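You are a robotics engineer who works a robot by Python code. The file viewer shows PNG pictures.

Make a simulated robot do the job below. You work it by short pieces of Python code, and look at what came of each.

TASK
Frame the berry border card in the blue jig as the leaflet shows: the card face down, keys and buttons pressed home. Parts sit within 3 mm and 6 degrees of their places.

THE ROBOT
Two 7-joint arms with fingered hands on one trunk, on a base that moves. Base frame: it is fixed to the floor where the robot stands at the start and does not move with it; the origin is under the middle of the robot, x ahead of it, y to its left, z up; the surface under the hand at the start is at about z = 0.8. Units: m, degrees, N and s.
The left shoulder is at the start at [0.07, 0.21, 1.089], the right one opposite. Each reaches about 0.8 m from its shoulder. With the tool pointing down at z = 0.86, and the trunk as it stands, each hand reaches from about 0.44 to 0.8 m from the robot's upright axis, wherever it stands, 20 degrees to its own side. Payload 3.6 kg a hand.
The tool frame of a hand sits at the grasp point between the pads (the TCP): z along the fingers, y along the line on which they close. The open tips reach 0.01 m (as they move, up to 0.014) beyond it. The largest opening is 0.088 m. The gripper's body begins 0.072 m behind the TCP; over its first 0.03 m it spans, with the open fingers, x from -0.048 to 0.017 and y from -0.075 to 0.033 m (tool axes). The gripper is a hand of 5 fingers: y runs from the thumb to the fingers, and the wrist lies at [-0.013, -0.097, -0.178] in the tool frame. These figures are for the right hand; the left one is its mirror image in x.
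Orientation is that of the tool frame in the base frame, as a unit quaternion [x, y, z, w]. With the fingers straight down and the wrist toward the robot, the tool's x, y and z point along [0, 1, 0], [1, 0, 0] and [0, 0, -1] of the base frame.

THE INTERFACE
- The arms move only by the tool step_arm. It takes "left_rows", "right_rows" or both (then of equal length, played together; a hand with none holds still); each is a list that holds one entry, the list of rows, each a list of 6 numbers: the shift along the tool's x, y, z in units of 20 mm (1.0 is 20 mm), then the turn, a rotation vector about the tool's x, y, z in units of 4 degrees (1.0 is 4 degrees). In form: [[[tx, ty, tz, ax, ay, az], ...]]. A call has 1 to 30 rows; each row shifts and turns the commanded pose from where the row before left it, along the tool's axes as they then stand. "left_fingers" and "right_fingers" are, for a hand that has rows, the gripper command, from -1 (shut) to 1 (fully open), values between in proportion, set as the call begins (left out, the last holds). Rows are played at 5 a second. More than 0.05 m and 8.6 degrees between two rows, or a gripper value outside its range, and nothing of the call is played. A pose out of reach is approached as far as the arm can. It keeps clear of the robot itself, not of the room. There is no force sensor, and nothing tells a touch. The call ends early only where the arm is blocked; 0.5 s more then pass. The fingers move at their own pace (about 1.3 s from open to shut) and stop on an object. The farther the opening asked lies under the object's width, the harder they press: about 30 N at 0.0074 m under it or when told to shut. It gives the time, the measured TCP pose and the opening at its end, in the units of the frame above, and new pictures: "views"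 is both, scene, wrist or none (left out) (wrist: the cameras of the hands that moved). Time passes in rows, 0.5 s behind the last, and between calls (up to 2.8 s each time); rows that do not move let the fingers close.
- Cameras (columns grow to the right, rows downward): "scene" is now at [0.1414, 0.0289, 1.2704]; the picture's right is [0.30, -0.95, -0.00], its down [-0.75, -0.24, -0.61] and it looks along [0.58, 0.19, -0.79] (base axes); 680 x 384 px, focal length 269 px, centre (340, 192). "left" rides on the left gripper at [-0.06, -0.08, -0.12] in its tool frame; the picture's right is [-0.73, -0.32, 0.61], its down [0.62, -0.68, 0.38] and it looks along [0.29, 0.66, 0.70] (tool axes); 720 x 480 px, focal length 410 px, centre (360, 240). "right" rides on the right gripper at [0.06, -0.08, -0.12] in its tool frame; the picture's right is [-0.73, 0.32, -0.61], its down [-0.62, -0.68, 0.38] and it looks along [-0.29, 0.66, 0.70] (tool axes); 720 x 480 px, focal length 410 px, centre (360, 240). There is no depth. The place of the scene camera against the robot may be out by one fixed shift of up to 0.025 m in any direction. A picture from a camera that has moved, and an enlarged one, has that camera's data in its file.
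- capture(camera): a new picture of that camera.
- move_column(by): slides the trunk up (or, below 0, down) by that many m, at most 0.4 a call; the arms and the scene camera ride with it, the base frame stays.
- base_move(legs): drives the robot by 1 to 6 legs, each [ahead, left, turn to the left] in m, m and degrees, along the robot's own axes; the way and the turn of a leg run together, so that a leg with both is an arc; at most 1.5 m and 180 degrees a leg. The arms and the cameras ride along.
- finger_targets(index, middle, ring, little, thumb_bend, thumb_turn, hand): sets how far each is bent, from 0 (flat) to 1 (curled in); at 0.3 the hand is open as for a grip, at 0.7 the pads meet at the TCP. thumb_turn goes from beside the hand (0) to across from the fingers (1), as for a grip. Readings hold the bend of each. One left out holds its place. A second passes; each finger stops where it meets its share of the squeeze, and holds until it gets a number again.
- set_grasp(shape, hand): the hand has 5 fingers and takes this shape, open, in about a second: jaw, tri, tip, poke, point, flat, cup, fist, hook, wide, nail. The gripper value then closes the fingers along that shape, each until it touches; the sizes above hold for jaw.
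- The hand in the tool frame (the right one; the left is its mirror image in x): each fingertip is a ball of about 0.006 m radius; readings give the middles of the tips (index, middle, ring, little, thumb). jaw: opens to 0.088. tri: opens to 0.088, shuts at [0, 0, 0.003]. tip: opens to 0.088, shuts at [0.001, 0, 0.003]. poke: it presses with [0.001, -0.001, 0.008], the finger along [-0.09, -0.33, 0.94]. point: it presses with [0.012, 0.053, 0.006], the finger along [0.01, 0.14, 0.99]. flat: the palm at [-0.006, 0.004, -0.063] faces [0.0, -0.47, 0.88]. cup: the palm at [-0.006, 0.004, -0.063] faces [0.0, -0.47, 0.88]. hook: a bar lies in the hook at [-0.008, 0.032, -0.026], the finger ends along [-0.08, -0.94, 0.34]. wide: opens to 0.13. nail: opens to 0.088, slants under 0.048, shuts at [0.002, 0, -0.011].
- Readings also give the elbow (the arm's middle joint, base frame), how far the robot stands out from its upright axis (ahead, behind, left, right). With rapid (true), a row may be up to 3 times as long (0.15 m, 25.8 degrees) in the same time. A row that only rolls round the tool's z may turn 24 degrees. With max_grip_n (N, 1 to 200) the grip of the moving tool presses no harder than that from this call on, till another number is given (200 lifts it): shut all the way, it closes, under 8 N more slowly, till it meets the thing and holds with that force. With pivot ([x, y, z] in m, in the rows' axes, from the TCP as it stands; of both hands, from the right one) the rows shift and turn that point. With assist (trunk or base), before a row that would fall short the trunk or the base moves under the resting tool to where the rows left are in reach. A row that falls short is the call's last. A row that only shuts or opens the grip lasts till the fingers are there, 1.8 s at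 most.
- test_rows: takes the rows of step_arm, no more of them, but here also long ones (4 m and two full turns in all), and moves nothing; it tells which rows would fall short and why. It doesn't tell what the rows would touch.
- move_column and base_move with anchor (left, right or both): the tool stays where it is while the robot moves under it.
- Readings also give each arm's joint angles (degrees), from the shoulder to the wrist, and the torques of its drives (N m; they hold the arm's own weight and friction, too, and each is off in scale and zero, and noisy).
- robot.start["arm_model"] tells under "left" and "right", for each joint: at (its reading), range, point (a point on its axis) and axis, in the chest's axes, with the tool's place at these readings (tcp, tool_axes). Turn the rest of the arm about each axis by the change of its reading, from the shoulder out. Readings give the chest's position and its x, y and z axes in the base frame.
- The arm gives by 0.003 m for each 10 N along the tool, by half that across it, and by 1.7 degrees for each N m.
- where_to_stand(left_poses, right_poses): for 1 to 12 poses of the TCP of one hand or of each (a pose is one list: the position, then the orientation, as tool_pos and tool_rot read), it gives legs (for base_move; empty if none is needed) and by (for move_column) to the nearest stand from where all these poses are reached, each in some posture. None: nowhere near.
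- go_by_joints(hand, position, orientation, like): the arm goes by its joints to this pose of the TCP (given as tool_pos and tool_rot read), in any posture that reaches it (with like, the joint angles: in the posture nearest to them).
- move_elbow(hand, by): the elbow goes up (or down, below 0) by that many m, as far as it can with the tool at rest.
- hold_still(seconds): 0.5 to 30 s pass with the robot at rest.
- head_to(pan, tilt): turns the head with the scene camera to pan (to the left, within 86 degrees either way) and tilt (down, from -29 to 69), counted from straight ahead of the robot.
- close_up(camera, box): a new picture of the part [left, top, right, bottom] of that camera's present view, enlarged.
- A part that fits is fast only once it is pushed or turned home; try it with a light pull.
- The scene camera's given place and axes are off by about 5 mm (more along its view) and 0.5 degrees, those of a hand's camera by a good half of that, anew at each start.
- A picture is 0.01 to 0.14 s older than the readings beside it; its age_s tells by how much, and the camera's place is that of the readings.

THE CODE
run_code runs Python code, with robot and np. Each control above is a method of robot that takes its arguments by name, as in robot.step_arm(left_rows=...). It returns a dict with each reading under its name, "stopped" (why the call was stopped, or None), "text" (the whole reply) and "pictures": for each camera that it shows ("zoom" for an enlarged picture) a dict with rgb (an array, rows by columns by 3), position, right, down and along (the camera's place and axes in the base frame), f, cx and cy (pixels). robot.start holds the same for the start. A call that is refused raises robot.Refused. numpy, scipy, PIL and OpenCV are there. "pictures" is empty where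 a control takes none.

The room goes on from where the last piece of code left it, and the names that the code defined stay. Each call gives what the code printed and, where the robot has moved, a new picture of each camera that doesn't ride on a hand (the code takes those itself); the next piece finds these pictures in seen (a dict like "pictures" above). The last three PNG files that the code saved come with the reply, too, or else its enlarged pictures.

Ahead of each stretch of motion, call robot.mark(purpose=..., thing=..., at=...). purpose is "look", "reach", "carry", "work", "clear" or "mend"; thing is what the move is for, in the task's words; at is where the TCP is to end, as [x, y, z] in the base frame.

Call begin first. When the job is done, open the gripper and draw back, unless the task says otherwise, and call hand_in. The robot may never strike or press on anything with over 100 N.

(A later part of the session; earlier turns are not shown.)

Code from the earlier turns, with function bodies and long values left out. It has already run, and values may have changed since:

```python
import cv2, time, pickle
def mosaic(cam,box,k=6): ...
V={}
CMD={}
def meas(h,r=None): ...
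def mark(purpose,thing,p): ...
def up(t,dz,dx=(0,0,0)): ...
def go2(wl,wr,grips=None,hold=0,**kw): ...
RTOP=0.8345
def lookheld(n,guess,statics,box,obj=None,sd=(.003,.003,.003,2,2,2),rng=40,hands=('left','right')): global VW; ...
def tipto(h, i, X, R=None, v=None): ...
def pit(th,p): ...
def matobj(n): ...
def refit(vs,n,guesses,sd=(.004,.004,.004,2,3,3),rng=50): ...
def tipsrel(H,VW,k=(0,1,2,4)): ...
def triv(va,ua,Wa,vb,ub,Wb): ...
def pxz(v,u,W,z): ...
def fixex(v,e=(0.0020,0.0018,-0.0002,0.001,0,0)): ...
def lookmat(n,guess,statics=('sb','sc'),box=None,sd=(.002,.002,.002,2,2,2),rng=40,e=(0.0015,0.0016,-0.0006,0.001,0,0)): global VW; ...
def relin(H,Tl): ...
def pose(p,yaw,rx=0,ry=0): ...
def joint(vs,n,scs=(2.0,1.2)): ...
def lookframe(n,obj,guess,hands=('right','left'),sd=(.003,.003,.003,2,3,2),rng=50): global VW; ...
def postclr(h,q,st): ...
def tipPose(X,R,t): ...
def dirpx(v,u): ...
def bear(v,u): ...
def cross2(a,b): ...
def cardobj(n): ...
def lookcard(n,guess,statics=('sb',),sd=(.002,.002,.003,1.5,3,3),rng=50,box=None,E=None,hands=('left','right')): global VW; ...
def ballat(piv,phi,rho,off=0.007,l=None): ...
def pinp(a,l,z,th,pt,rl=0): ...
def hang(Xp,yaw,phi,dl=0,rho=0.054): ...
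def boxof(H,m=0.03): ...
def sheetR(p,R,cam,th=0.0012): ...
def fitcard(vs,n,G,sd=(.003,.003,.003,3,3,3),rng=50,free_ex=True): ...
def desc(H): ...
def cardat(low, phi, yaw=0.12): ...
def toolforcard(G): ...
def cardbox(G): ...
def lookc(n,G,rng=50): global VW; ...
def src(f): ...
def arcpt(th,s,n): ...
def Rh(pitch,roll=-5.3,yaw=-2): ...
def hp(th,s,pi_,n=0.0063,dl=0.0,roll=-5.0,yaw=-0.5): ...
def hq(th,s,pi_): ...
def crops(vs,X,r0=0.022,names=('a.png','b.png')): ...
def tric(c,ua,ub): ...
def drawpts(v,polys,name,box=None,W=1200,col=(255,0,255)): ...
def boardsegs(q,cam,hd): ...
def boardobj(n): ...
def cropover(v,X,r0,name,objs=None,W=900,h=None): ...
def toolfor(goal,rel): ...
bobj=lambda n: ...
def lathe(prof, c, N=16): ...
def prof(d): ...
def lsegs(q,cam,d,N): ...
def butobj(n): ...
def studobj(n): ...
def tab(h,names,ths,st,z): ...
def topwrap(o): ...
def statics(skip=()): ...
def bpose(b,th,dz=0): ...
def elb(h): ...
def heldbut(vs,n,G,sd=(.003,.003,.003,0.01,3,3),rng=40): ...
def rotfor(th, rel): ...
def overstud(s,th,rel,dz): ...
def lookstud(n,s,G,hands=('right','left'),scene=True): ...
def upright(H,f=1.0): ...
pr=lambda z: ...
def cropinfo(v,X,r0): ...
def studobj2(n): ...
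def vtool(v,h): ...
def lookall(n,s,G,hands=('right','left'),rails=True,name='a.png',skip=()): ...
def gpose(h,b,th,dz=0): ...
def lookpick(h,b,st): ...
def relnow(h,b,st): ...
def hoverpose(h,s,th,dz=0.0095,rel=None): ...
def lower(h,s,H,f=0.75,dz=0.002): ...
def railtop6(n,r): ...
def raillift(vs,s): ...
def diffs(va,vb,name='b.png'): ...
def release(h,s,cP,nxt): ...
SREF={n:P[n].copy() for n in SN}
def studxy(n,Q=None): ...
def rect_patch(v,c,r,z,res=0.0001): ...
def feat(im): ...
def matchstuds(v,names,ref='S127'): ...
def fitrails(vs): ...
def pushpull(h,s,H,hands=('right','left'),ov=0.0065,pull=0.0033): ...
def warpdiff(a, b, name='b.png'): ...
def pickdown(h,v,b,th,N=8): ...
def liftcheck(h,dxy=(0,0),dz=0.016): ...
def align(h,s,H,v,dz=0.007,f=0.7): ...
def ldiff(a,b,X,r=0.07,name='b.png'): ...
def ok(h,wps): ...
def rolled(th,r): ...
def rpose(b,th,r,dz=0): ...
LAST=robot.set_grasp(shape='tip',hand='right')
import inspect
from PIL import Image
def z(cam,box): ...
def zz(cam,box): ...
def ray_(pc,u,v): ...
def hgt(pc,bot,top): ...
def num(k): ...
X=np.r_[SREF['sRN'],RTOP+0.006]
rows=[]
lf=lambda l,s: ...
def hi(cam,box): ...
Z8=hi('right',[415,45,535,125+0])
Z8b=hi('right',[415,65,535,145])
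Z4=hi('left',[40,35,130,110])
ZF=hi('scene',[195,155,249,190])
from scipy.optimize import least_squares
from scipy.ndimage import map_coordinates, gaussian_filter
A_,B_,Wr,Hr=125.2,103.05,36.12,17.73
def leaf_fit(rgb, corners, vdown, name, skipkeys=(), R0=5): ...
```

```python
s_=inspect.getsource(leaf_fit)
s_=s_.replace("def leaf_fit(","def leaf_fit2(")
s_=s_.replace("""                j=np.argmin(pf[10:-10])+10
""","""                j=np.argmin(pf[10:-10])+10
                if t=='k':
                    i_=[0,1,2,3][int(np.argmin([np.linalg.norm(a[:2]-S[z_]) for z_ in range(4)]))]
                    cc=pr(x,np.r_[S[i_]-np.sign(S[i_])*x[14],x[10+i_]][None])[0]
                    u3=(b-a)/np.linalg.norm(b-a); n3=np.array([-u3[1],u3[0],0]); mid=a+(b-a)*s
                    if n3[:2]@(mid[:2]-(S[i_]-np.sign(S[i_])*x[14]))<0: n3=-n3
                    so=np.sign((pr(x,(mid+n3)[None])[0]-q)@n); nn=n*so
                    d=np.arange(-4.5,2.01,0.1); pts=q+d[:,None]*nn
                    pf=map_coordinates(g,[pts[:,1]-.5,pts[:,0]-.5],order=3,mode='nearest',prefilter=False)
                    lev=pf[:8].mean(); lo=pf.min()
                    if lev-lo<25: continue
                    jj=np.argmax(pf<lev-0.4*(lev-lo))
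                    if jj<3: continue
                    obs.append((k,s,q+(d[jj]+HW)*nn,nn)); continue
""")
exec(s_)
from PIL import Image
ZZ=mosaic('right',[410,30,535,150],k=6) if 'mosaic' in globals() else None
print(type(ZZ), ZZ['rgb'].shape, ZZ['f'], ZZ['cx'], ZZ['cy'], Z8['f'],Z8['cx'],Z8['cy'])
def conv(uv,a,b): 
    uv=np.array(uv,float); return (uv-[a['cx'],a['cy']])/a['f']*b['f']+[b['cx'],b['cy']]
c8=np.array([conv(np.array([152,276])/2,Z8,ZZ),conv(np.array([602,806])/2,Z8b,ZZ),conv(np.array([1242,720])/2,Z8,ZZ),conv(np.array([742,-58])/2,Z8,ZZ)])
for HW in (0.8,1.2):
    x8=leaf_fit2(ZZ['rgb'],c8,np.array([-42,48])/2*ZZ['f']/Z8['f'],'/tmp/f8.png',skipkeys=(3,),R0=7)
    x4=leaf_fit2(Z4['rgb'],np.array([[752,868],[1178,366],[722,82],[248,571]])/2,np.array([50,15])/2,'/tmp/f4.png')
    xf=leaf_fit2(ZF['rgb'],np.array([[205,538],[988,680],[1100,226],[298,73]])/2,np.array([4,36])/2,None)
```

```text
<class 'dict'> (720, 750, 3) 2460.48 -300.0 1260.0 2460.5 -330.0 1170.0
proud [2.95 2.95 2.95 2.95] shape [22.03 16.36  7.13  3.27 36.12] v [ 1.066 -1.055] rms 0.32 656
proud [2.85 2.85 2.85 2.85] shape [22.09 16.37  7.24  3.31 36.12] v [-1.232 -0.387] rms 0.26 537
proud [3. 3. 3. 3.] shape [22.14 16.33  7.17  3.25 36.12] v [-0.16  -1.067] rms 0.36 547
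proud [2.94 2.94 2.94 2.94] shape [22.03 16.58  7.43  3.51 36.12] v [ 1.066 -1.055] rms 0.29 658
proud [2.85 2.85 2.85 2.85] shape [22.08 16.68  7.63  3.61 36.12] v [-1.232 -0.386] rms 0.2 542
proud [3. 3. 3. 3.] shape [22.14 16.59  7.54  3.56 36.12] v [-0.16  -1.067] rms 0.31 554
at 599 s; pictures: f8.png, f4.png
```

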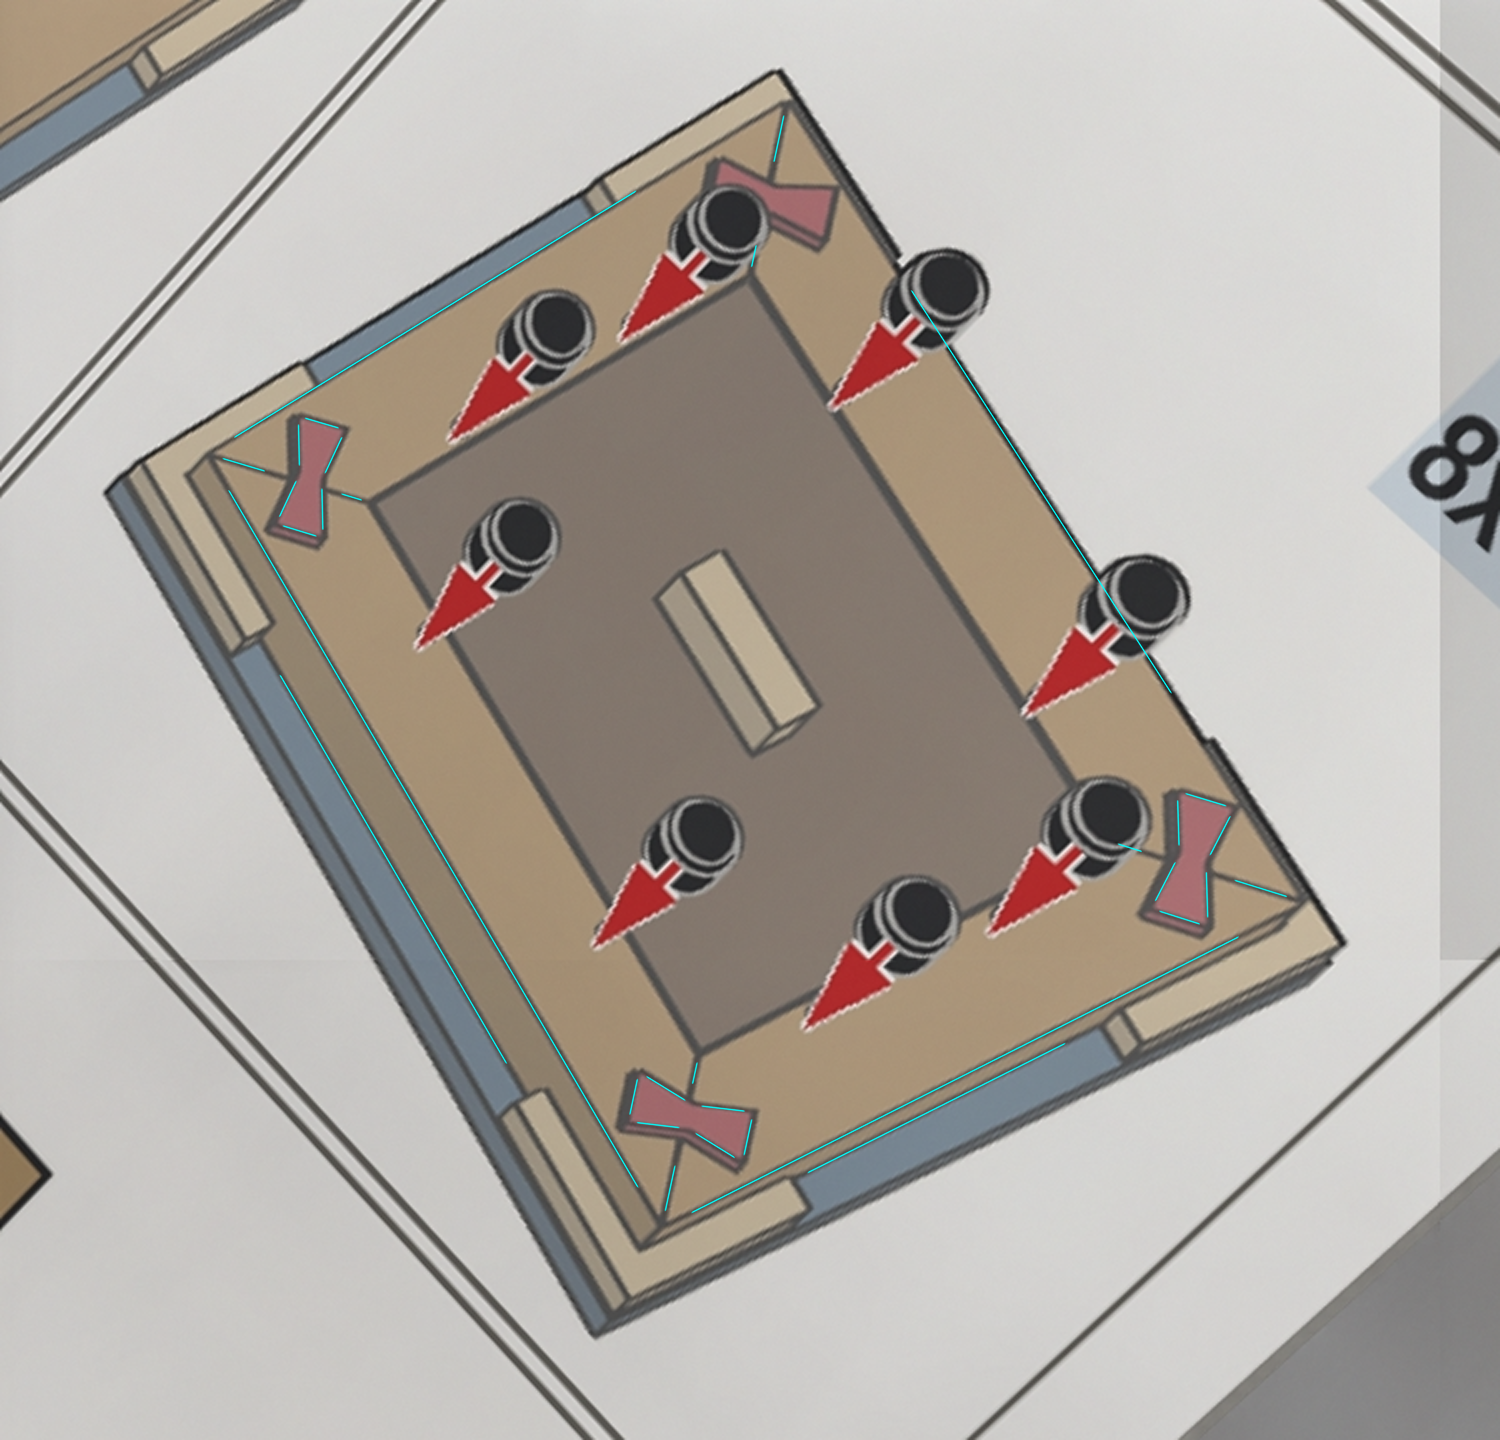

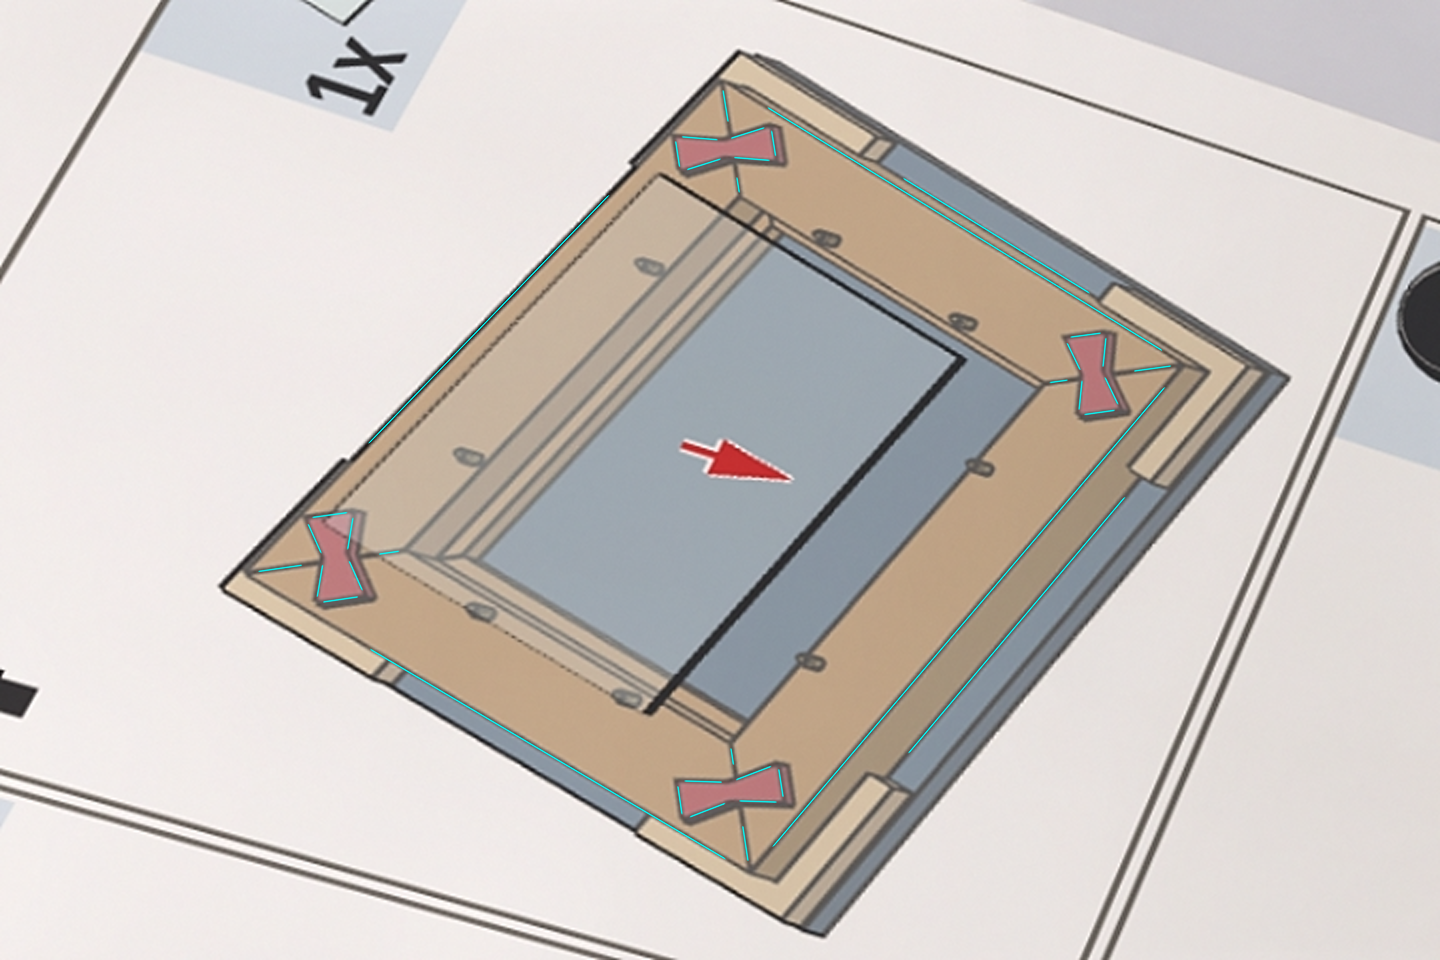

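```python
wl,wr=up(CMD['left'],0.025),up(CMD['right'],0.025)
mark('clear','framed card',wr[0])
go2([wl],[wr],grips={'left':1,'right':1},hold=1)
print(LAST.get('stopped'),LAST['left_width'],LAST['right_width'],meas('left')[0].round(3),meas('right')[0].round(3))
Image.fromarray(z('scene',[170,200,385,350])).resize((1360,768),Image.LANCZOS).save('/tmp/end.png')
```

```text
left t 601.0 pos [0.4605 0.4455 0.9692] yaw -61.89 err mm [-1.9  0.6 -0.5] deg [ 0.14 -0.21  0.15] w 0.0859 q [78.3, 85.7, -67.0, 125.4, 115.1, -67.7, -32.2] stopped None
right t 601.0 pos [0.5588 0.0314 0.9571] yaw 34.86 err mm [-1.2  1.4  2.1] deg [-0.17 -0.16 -0.14] w 0.0843 q [118.9, 73.4, -116.7, 130.6, -87.1, 44.5, -143.4] stopped None
None 0.0859 0.0843 [0.461 0.446 0.969] [0.559 0.031 0.957]
at 601 s; pictures: scene, end.png
```

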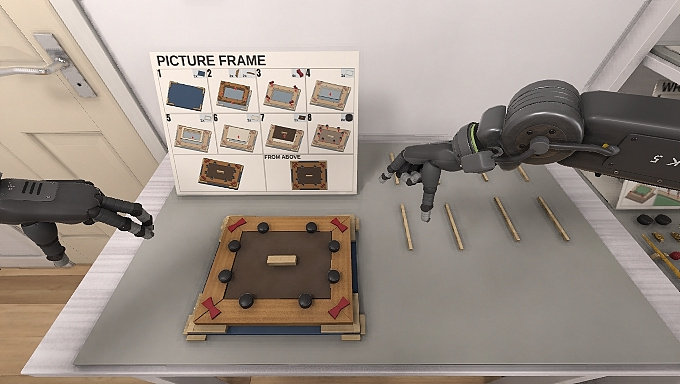

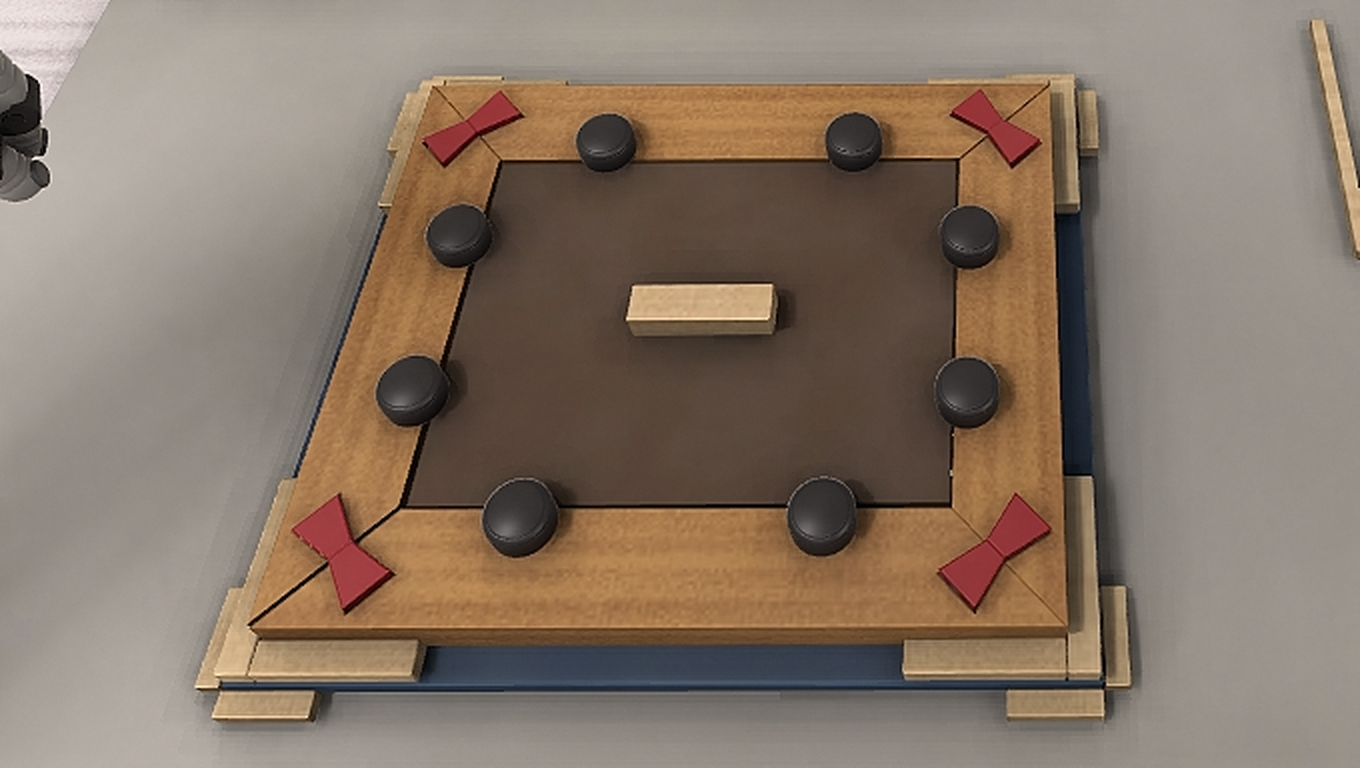

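Request:
hand_in()

```text
Handed in.
```

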